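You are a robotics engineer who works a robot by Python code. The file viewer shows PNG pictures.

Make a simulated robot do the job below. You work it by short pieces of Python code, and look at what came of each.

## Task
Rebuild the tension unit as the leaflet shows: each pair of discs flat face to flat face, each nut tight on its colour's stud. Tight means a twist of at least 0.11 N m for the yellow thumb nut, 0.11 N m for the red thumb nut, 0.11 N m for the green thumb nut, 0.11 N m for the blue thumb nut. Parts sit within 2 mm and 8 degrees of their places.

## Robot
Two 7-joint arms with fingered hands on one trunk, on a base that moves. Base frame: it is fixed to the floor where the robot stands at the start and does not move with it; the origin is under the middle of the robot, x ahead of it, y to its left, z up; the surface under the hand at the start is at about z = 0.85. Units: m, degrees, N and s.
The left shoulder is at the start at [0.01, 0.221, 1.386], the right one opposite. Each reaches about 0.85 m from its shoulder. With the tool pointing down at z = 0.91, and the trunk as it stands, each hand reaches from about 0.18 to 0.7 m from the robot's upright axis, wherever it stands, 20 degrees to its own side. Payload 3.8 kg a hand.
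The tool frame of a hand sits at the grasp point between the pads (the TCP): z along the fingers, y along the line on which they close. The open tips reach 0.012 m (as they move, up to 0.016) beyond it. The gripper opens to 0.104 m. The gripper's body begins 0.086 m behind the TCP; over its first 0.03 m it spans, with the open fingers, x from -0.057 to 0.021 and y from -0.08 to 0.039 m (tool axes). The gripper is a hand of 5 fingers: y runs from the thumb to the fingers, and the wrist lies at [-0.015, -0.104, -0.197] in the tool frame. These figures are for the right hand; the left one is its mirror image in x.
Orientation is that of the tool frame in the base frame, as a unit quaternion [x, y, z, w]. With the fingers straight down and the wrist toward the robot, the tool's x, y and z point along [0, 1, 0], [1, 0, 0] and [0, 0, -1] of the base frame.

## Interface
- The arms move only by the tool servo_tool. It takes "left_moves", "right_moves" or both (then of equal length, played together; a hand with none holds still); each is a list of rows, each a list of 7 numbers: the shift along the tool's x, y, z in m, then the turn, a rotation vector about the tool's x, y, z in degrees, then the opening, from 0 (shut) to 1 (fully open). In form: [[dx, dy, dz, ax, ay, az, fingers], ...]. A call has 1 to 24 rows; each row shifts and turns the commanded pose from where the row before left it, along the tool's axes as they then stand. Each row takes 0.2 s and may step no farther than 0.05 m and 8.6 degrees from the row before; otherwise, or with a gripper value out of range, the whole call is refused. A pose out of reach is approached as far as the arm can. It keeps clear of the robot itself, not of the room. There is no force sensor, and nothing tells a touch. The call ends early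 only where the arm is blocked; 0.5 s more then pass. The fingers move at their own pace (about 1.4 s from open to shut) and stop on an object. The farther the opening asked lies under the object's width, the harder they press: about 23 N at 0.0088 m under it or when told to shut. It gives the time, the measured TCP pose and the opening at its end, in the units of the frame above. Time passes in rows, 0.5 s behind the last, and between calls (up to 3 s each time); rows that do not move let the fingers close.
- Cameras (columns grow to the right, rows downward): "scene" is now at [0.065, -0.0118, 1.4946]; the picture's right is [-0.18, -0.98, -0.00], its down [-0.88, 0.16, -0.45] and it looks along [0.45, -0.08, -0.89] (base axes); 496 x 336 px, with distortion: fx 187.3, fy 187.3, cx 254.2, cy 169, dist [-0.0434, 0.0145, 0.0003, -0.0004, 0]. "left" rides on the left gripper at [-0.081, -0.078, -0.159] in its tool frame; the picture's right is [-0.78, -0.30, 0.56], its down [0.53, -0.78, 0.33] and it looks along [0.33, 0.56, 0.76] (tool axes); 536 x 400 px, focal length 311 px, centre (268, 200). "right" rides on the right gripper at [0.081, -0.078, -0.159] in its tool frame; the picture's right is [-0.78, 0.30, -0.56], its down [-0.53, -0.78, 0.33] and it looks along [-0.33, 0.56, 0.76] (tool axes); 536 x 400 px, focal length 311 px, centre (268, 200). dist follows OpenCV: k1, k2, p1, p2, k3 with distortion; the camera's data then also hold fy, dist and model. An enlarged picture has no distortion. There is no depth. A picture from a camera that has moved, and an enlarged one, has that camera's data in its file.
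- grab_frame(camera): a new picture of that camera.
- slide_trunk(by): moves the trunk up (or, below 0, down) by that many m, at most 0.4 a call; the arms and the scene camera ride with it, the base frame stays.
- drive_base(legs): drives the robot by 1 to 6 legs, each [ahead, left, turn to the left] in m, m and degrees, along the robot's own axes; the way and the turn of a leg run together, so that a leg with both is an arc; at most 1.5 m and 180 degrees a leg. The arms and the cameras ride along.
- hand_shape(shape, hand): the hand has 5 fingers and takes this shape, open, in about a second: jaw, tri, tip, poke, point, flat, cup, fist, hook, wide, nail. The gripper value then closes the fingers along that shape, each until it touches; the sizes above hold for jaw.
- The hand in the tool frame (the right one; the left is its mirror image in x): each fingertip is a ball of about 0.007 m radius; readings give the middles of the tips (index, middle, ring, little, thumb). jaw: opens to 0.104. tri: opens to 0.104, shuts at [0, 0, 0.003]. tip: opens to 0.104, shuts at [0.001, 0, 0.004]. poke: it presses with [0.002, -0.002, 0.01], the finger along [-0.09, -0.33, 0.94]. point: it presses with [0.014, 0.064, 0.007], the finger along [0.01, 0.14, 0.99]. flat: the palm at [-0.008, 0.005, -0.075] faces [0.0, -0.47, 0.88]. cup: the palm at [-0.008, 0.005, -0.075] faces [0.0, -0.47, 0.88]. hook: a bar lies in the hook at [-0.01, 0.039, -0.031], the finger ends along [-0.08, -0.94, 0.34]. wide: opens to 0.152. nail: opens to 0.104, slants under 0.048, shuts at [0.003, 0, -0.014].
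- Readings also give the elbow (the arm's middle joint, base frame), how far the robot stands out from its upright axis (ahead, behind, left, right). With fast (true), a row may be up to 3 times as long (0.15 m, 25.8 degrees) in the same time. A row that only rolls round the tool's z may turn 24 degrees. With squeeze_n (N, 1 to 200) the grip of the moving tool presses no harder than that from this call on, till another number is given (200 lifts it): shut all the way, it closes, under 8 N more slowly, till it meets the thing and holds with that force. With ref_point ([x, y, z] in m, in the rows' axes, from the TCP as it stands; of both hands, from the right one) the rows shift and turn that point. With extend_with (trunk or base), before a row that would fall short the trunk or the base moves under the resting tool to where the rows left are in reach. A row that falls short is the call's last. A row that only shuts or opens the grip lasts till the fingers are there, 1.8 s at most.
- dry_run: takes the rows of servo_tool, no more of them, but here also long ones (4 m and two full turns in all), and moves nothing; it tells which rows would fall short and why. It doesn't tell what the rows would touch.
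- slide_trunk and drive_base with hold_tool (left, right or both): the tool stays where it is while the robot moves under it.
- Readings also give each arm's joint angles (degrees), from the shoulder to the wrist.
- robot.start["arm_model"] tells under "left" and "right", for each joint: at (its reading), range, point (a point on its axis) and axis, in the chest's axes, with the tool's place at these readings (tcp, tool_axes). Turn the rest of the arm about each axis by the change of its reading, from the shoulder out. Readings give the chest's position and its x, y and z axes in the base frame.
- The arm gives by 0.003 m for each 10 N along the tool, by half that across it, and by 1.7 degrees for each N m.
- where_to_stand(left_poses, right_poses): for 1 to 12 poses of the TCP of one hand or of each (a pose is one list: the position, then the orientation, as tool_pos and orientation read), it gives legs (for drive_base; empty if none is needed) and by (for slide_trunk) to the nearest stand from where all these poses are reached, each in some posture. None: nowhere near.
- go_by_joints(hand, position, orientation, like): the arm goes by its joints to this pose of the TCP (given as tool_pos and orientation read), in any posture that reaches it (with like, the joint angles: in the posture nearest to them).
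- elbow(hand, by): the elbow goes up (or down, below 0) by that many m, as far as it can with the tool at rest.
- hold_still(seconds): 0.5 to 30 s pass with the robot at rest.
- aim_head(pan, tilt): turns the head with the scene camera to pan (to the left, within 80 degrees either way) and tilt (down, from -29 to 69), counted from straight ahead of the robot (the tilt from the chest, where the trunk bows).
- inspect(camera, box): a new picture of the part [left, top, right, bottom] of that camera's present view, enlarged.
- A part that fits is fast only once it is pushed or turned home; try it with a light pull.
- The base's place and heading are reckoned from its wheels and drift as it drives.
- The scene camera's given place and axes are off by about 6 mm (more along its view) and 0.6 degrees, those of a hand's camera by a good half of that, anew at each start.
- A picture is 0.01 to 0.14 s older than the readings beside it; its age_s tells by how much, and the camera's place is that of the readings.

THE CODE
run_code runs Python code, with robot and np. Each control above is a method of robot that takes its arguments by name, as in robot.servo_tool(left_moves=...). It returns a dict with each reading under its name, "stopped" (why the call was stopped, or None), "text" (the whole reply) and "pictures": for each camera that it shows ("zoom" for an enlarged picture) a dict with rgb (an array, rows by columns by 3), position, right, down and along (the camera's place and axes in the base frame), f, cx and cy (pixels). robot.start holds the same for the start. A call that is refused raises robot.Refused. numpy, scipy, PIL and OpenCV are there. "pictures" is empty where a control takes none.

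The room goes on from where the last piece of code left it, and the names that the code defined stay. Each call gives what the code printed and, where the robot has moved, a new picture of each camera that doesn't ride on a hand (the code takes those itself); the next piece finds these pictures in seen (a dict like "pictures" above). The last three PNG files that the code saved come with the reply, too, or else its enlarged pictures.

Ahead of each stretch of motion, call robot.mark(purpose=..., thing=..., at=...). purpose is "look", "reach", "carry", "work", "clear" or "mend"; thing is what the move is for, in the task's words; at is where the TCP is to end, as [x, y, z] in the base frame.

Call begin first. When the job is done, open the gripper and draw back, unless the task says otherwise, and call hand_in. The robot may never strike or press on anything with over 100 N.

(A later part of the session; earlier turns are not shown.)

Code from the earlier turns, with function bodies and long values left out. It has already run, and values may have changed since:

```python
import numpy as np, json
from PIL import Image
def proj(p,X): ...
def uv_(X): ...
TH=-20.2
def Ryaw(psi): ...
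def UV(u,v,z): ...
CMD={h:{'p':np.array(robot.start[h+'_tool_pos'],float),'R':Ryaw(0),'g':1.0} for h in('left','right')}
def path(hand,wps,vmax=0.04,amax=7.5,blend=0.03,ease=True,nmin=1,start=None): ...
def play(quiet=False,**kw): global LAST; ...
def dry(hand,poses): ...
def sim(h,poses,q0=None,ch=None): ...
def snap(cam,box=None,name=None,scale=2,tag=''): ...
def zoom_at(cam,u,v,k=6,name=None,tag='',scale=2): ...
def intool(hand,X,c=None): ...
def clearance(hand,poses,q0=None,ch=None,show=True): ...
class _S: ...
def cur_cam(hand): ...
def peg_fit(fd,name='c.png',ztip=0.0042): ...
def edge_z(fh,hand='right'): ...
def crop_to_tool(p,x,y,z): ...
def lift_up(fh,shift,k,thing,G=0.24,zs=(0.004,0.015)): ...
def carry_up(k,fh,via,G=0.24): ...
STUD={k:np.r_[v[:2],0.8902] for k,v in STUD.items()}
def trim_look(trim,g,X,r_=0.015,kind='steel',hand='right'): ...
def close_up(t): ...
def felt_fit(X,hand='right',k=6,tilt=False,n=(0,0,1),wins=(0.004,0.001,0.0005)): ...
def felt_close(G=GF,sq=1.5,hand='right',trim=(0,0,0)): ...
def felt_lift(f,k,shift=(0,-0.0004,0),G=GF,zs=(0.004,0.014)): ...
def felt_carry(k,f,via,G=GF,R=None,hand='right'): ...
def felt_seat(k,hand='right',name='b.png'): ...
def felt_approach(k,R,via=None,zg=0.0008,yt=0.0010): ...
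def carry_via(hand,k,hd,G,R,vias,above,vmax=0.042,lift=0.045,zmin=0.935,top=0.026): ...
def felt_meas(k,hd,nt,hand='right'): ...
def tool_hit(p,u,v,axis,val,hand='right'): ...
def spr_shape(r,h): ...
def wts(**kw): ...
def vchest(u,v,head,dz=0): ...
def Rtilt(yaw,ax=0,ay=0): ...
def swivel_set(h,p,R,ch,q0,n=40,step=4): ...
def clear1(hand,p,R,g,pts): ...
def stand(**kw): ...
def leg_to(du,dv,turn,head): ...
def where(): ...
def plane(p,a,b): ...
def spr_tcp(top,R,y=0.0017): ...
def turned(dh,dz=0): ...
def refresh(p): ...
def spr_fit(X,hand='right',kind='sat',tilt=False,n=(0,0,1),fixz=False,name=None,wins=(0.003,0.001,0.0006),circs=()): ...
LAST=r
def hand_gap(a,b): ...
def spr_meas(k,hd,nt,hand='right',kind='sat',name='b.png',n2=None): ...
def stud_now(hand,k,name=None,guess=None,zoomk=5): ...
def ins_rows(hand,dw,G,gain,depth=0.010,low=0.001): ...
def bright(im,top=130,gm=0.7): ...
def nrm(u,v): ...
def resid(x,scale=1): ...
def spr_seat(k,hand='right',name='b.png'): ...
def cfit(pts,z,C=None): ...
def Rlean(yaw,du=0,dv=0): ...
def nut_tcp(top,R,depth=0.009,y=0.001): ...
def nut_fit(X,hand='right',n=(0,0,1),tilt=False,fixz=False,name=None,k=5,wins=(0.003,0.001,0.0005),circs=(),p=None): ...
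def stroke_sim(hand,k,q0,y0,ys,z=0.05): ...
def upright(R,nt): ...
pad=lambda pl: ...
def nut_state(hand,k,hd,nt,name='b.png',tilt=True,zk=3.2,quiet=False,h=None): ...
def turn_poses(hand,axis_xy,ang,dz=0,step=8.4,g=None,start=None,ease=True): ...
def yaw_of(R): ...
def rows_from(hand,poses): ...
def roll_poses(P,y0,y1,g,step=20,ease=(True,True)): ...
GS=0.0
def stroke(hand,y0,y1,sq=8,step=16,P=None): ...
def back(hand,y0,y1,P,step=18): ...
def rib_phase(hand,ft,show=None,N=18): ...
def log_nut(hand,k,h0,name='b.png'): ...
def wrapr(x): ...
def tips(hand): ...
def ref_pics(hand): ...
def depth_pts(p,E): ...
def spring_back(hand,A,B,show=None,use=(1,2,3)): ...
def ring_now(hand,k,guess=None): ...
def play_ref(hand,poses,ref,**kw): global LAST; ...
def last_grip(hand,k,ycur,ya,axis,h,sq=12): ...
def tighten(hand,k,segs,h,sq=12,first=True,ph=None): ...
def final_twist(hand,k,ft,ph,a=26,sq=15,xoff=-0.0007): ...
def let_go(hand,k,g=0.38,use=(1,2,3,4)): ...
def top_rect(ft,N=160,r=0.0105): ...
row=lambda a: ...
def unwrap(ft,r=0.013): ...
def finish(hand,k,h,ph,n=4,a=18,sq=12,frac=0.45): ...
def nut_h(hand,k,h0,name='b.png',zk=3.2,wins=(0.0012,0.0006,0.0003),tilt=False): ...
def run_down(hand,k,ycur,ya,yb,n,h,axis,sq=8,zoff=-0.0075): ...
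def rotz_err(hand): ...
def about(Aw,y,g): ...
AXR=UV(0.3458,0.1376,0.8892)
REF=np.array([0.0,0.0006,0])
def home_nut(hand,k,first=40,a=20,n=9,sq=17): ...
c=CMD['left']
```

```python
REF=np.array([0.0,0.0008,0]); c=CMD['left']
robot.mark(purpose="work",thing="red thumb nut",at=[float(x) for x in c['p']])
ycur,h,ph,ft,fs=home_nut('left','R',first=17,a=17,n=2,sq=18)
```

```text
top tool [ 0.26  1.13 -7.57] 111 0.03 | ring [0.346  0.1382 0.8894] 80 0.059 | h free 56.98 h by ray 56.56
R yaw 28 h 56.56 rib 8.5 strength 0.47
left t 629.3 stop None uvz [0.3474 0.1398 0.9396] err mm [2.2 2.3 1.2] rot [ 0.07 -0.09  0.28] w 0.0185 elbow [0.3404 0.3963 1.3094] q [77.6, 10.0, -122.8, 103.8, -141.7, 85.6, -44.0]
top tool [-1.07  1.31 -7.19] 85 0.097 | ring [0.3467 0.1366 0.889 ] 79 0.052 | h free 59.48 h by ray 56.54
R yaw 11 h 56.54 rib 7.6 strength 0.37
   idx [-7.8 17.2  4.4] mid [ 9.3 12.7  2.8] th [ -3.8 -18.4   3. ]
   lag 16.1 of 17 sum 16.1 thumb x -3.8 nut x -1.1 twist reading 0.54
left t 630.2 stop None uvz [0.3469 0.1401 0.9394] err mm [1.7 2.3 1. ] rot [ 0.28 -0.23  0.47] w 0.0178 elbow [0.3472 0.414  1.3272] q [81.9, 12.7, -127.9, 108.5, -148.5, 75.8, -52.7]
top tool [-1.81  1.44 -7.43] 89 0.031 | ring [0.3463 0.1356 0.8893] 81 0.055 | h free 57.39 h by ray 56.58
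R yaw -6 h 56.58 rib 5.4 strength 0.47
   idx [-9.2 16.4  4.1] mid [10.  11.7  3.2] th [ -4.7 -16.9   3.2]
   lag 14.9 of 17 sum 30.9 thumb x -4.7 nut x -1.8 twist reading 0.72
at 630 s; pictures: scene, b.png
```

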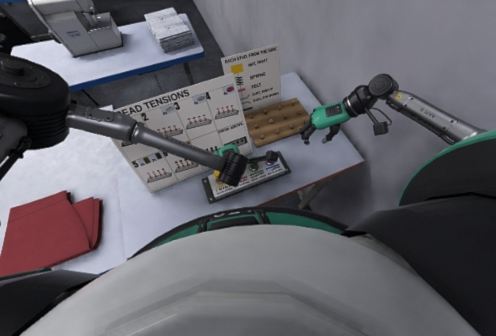

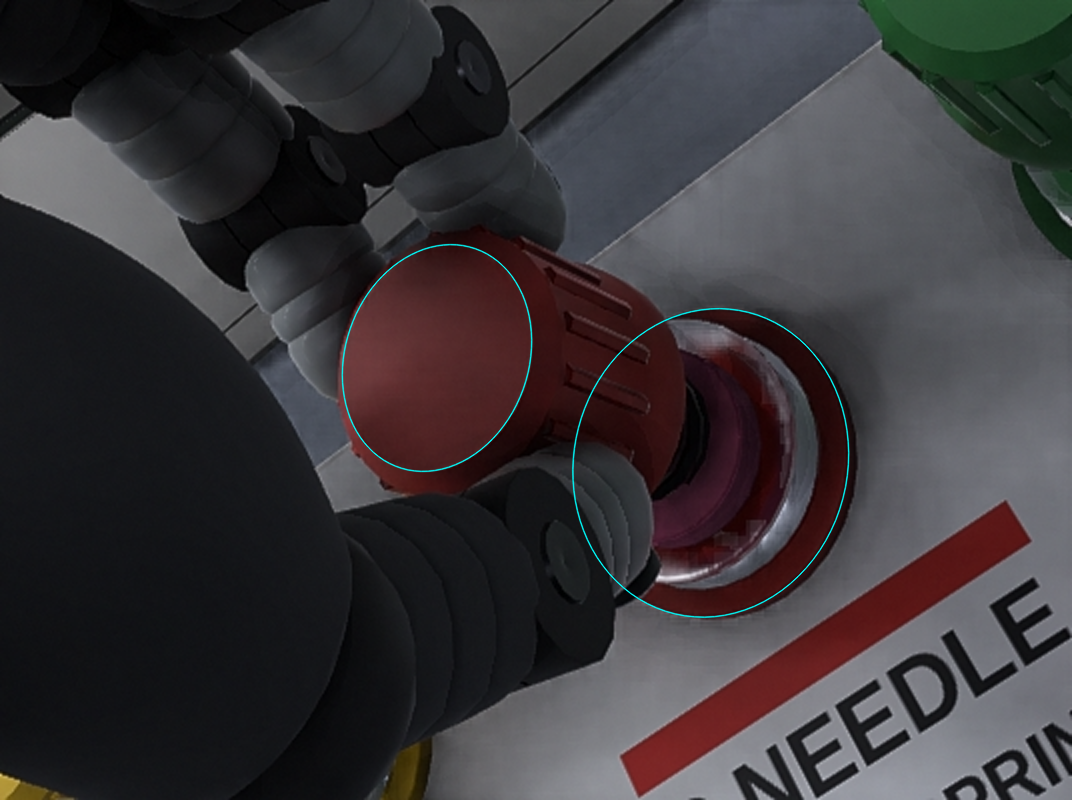

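```python
robot.mark(purpose="clear",thing="red thumb nut",at=[float(x) for x in UV(0.27,0.36,1.02)])
h,ph,ft,fs=let_go('left','R',use=(1,3,4))
cL=CMD['left']; cR=CMD['right']
RESTL=UV(0.27,0.36,1.02); RrL=Ryaw(-30+TH)
plL=path('left',[(cL['p']+[0,0,0.04],cL['R'],0.38),(UV(0.31,0.23,1.01),Ryaw(-15+TH),0.6),(RESTL,RrL,1.0)],vmax=0.035,blend=0.02)
t=dry('left',plL); clearance('left',plL)
for a in plL: print(uv_(a[0]).round(3),round(yaw_of(a[1])),round(a[2],2))
```

```text
left t 631.7 stop None uvz [0.3478 0.1393 0.9393] err mm [2.6 1.5 0.9] rot [-0.04 -0.16 -0.04] w 0.0405 elbow [0.3427 0.4118 1.3318] q [82.0, 12.8, -127.9, 108.6, -148.7, 75.4, -52.8]
n 501 inl [(1, 204), (3, 273), (4, 4)] shift mm [-1.65 -0.17 -0.53] turn deg [ 0.066 -0.204  0.447] sd [0.001 0.001 0.002 0.001 0.001 0.   ] -> torque about 0.26 Nm
top tool [-0.13  1.65 -6.93] 114 0.029 | ring [0.3468 0.1374 0.8887] 75 0.054 | h free 57.27 h by ray 56.64
R yaw -6 h 56.64 rib 8.0 strength 0.44
left hand would fall short: row 7, 8, 9, 10 (row 7: joint 3, 4, 5 at its end (1 is at the shoulder); short by 0.027 m and 3.0 degrees; the last pose is in reach with the trunk moved by -0.4 m; with extend_with the robot looks for a place from which the rows are in reach)
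left fingertips at the last pose, as now bent (base frame): [[0.391, 0.218, 1.016], [0.405, 0.23, 1.016], [0.396, 0.265, 1.078], [0.405, 0.274, 1.085], [0.362, 0.266, 1.017]]
left clear {'wall': (0.416, 0, 26), 'L1': (0.082, 0, 1), 'L2': (0.284, 0, 5), 'ik': 0.0631} q end [  40.   89.  -88.  137. -157.   30. -120.]
[0.345 0.138 0.955] -6 0.38
[0.342 0.145 0.978] -6 0.39
[0.332 0.172 0.99 ] -9 0.46
[0.321 0.202 1.   ] -12 0.53
[0.31  0.232 1.009] -15 0.6
[0.3   0.263 1.012] -19 0.7
[0.29  0.295 1.015] -22 0.8
[0.28  0.327 1.017] -26 0.9
[0.273 0.349 1.019] -29 0.97
[0.27 0.36 1.02] -30 1.0
at 632 s; pictures: scene, b.png
```

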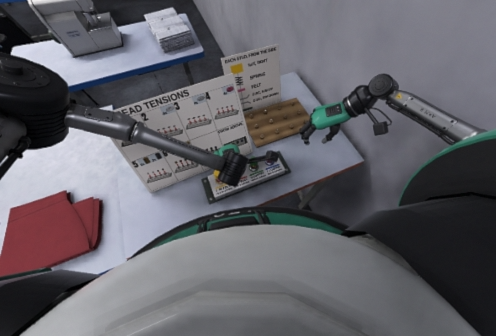

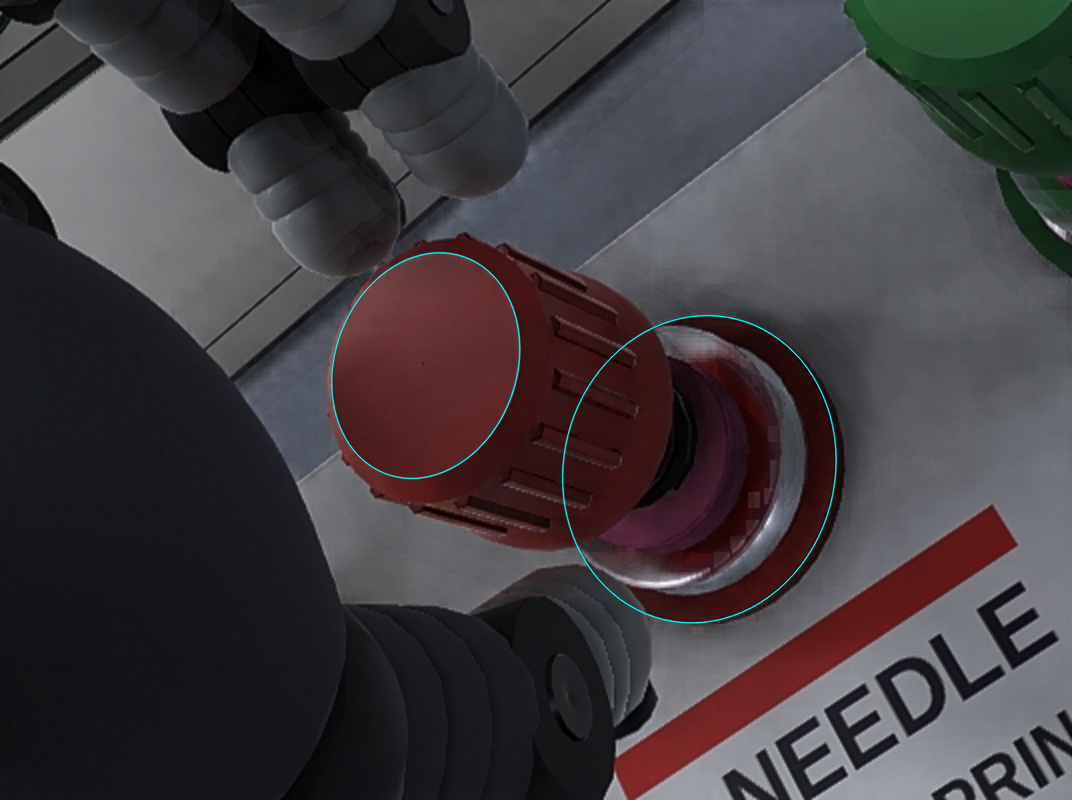

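```python
for (u,v,z,yw) in [(0.33,0.33,1.02,10),(0.33,0.33,1.0,25),(0.35,0.36,1.0,10),(0.31,0.30,1.02,20)]:
    RESTL=UV(u,v,z); RrL=Ryaw(yw+TH)
    pl=path('left',[(cL['p']+[0,0,0.04],cL['R'],0.38),(UV(0.335,0.22,1.0),Ryaw((yw-6)/2+TH),0.6),(RESTL,RrL,1.0)],vmax=0.035,blend=0.02)
    print((u,v,z,yw),robot.dry_run(left_moves=rows_from('left',pl))['text'].split('\n')[0]); clearance('left',pl)
    print('   elbow',uv_(sim('left',pl)[-1][2][3]).round(2))
```

```text
(0.33, 0.33, 1.02, 10) every row is in reach
left clear {'wall': (0.416, 0, 26), 'L1': (0.082, 0, 1), 'L2': (0.284, 0, 5), 'ik': 0.0151} q end [  93.   50. -134.  139. -152.   85.  -52.]
   elbow [0.31 0.59 1.38]
(0.33, 0.33, 1.0, 25) every row is in reach
left clear {'wall': (0.416, 0, 26), 'L1': (0.082, 0, 1), 'L2': (0.284, 0, 5), 'ik': 0} q end [  91.   44. -134.  136. -147.   91.  -35.]
   elbow [0.32 0.56 1.37]
(0.35, 0.36, 1.0, 10) every row is in reach
left clear {'wall': (0.416, 0, 26), 'L1': (0.072, 9, 5), 'L2': (0.284, 0, 5), 'ik': 0} q end [  98.   57. -143.  139. -161.   77.  -53.]
   elbow [0.28 0.62 1.39]
(0.31, 0.3, 1.02, 20) every row is in reach
left clear {'wall': (0.416, 0, 26), 'L1': (0.082, 0, 1), 'L2': (0.284, 0, 5), 'ik': 0} q end [  91.   39. -131.  140. -145.   94.  -35.]
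   elbow [0.33 0.54 1.37]
at 632 s; pictures: scene
```

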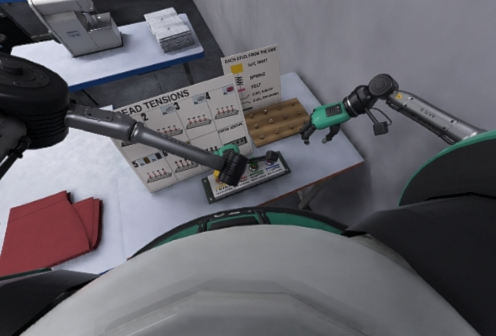

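```python
RESTL=UV(0.33,0.33,1.01); RrL=Ryaw(22+TH)
plL=path('left',[(cL['p']+[0,0,0.04],cL['R'],0.38),(UV(0.335,0.22,1.0),Ryaw(8+TH),0.6),(RESTL,RrL,1.0)],vmax=0.035,blend=0.02)
plR=[(cR['p'],cR['R'],g_) for g_ in np.linspace(0.45,1,len(plL))]
t=robot.dry_run(left_moves=rows_from('left',plL),right_moves=rows_from('right',plR))['text']; print(t.split('\n')[0]); assert 'every row' in t
robot.mark(purpose="clear",thing="red thumb nut",at=[float(x) for x in RESTL])
r=play(left=plL,right=plR)
p=snap('right',name='a.png')
q=proj(cur_cam('right'),UV(0.3467,0.10,0.92)); p=zoom_at('right',*q,3,name='b.png')
p=snap('scene',[185,135,315,223],name='c.png')
```

```text
every row is in reach
left t 634.0 stop None uvz [0.3308 0.3303 1.0103] err mm [0.8 0.3 0.3] rot [-0.57 -0.09 -0.18] w 0.0962 elbow [0.3128 0.5735 1.3786] q [93.3, 45.7, -135.2, 138.6, -148.9, 89.3, -38.0]
right t 634.0 stop None uvz [ 0.3014 -0.1247  1.0132] err mm [1.4 0.3 3.2] rot [-0.06  0.15  0.28] w 0.0971 elbow [-0.0539 -0.2612  1.2585] q [6.1, 65.0, -21.3, 106.1, -85.3, 64.4, 116.5]
at 637 s; pictures: scene, a.png, b.png, c.png
```

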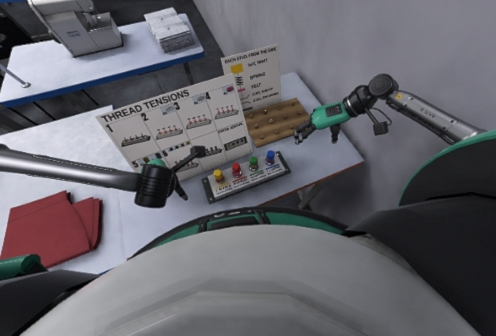

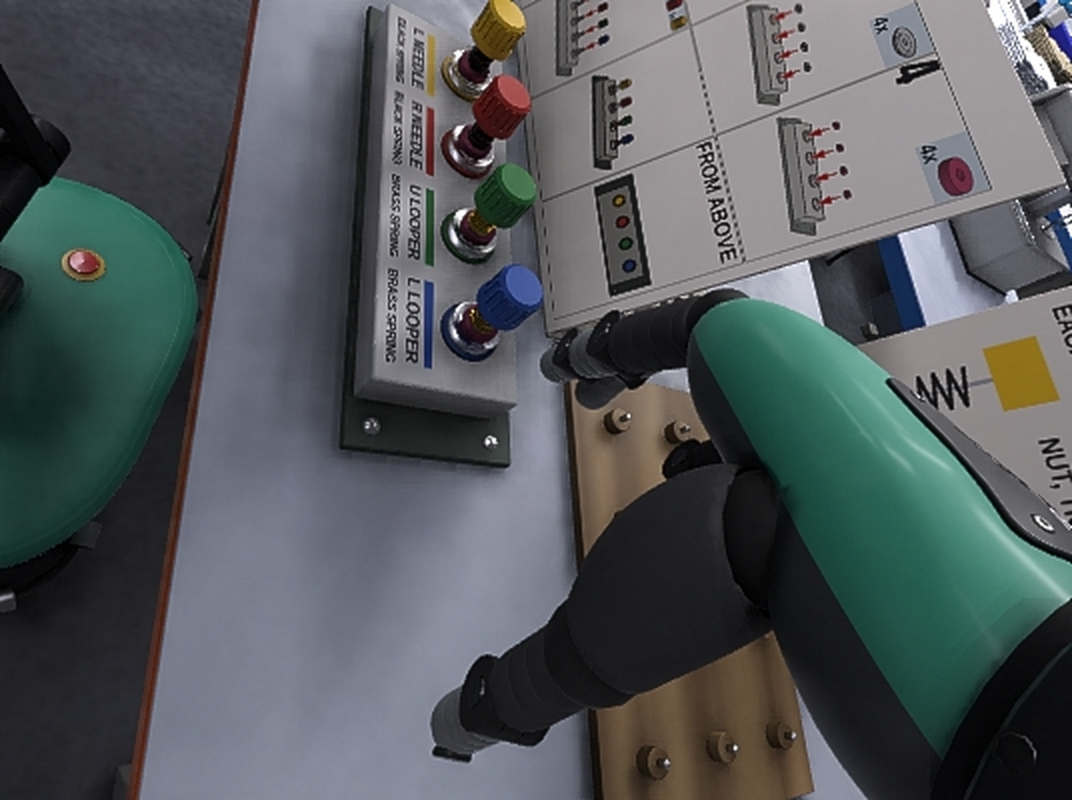

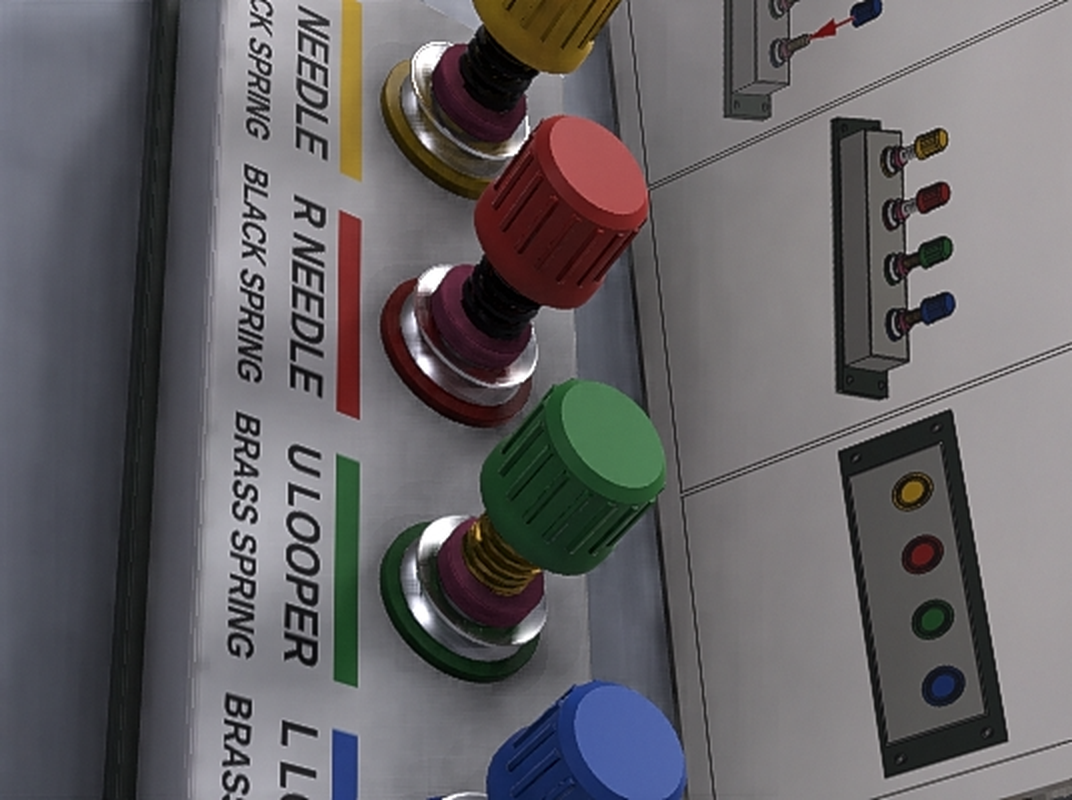

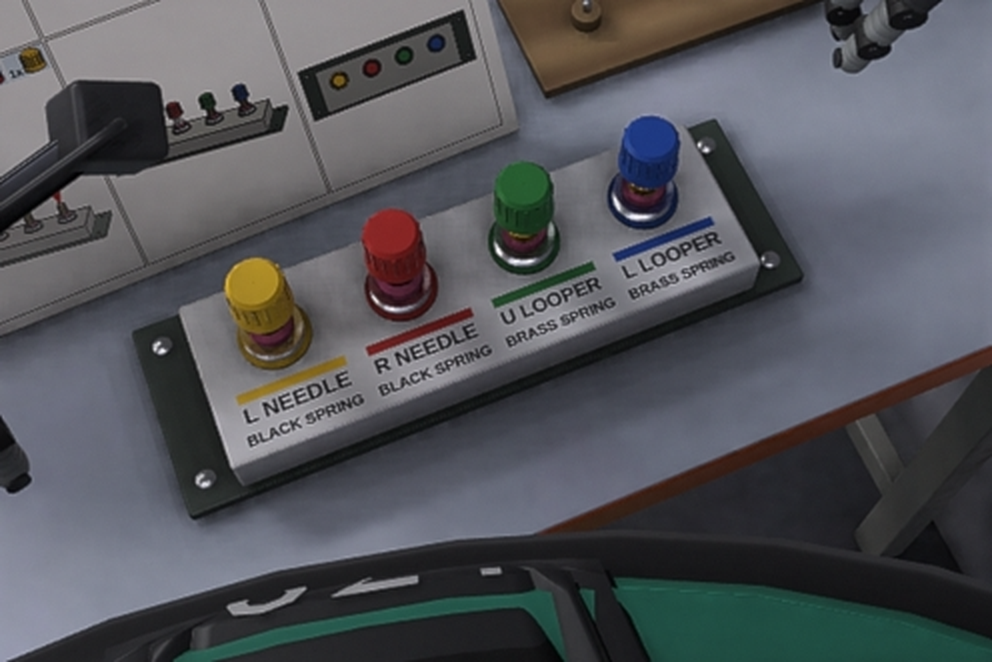

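```python
for k in 'BGR':
    try:
        print(k,end=' '); ft,fs=nut_h('right',k,0.057,name=None)
    except Exception as e: print(k,'no fit',e)
ims=[]
for k in 'YRGB':
    q=proj(cur_cam('right'),STUD[k]+[0,0,0.028]); ims.append(zoom_at('right',*q,4.5)['rgb'])
Image.fromarray(np.vstack([np.hstack(ims[:2]),np.hstack(ims[2:])])).save('a.png')
p=snap('scene',[60,30,390,254],name='b.png')
Image.fromarray(robot.start['pictures']['scene']['rgb']).resize((992,672)).save('c.png')
```

```text
B top tool [ 13.29 140.17  65.  ] 108 0.044 | ring [0.3471 0.0079 0.8879] 76 0.058 | h free 57.55 h by ray 57.09
G top tool [ 40.77 198.68  64.22] 112 0.056 | ring [0.3469 0.0725 0.8888] 87 0.057 | h free 56.87 h by ray 56.98
R top tool [ 68.06 257.78  64.03] 106 0.046 | ring [0.3472 0.1376 0.889 ] 84 0.055 | h free 57.15 h by ray 56.98
at 646 s; pictures: a.png, b.png, c.png
```

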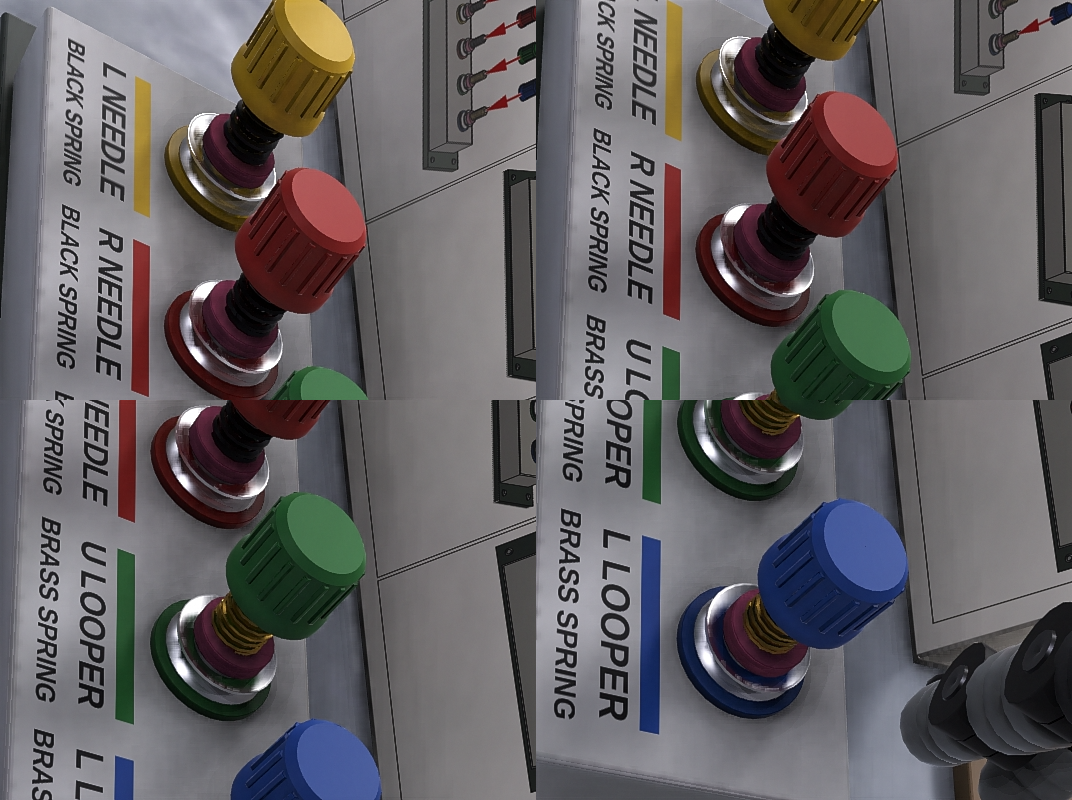

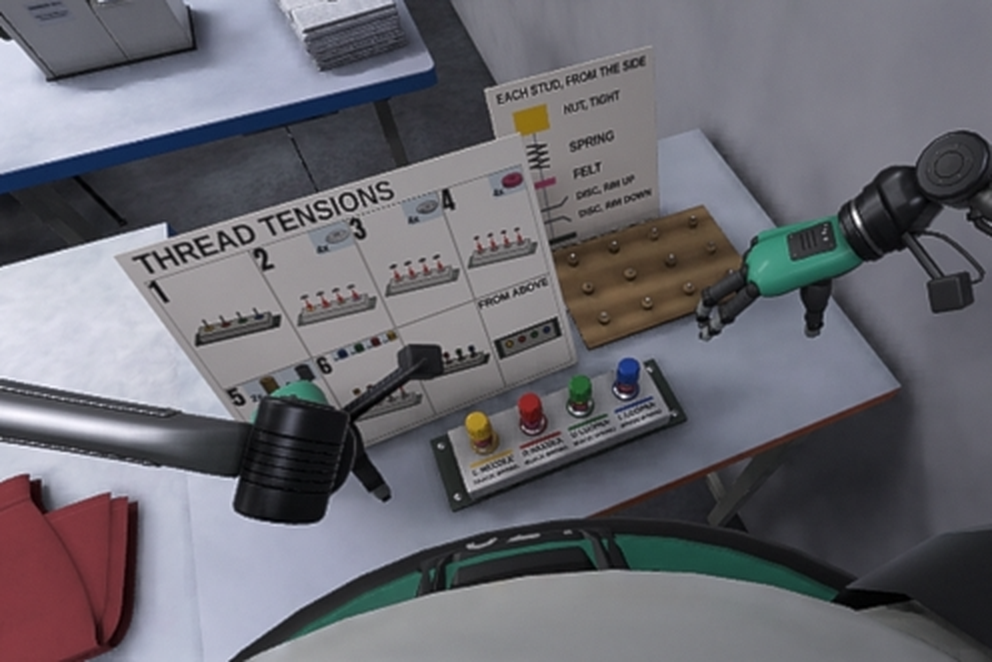

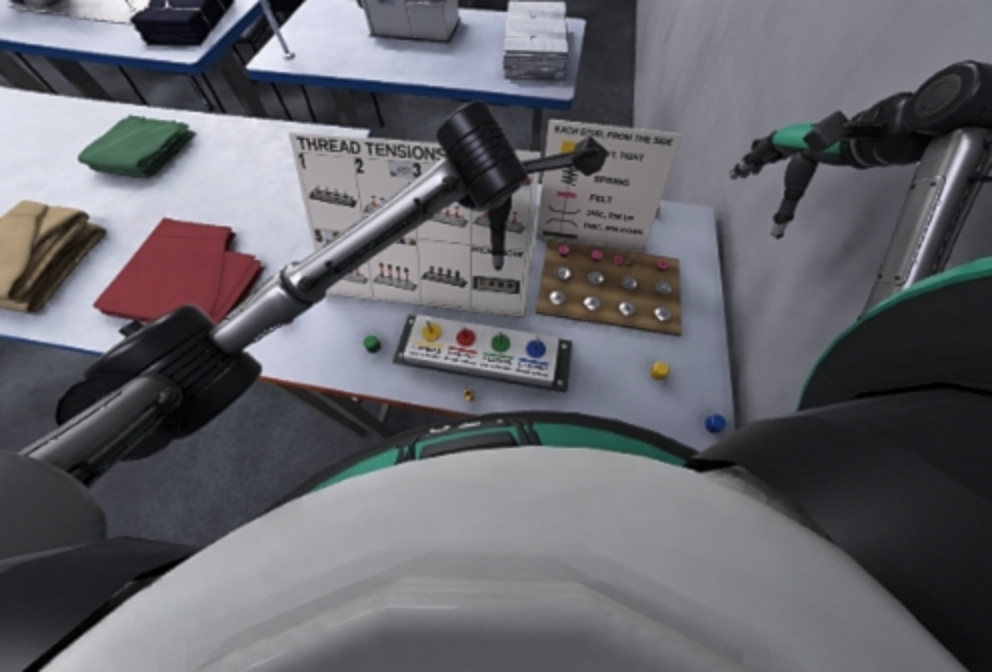

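Request:
hand_in()

```text
Handed in.
```

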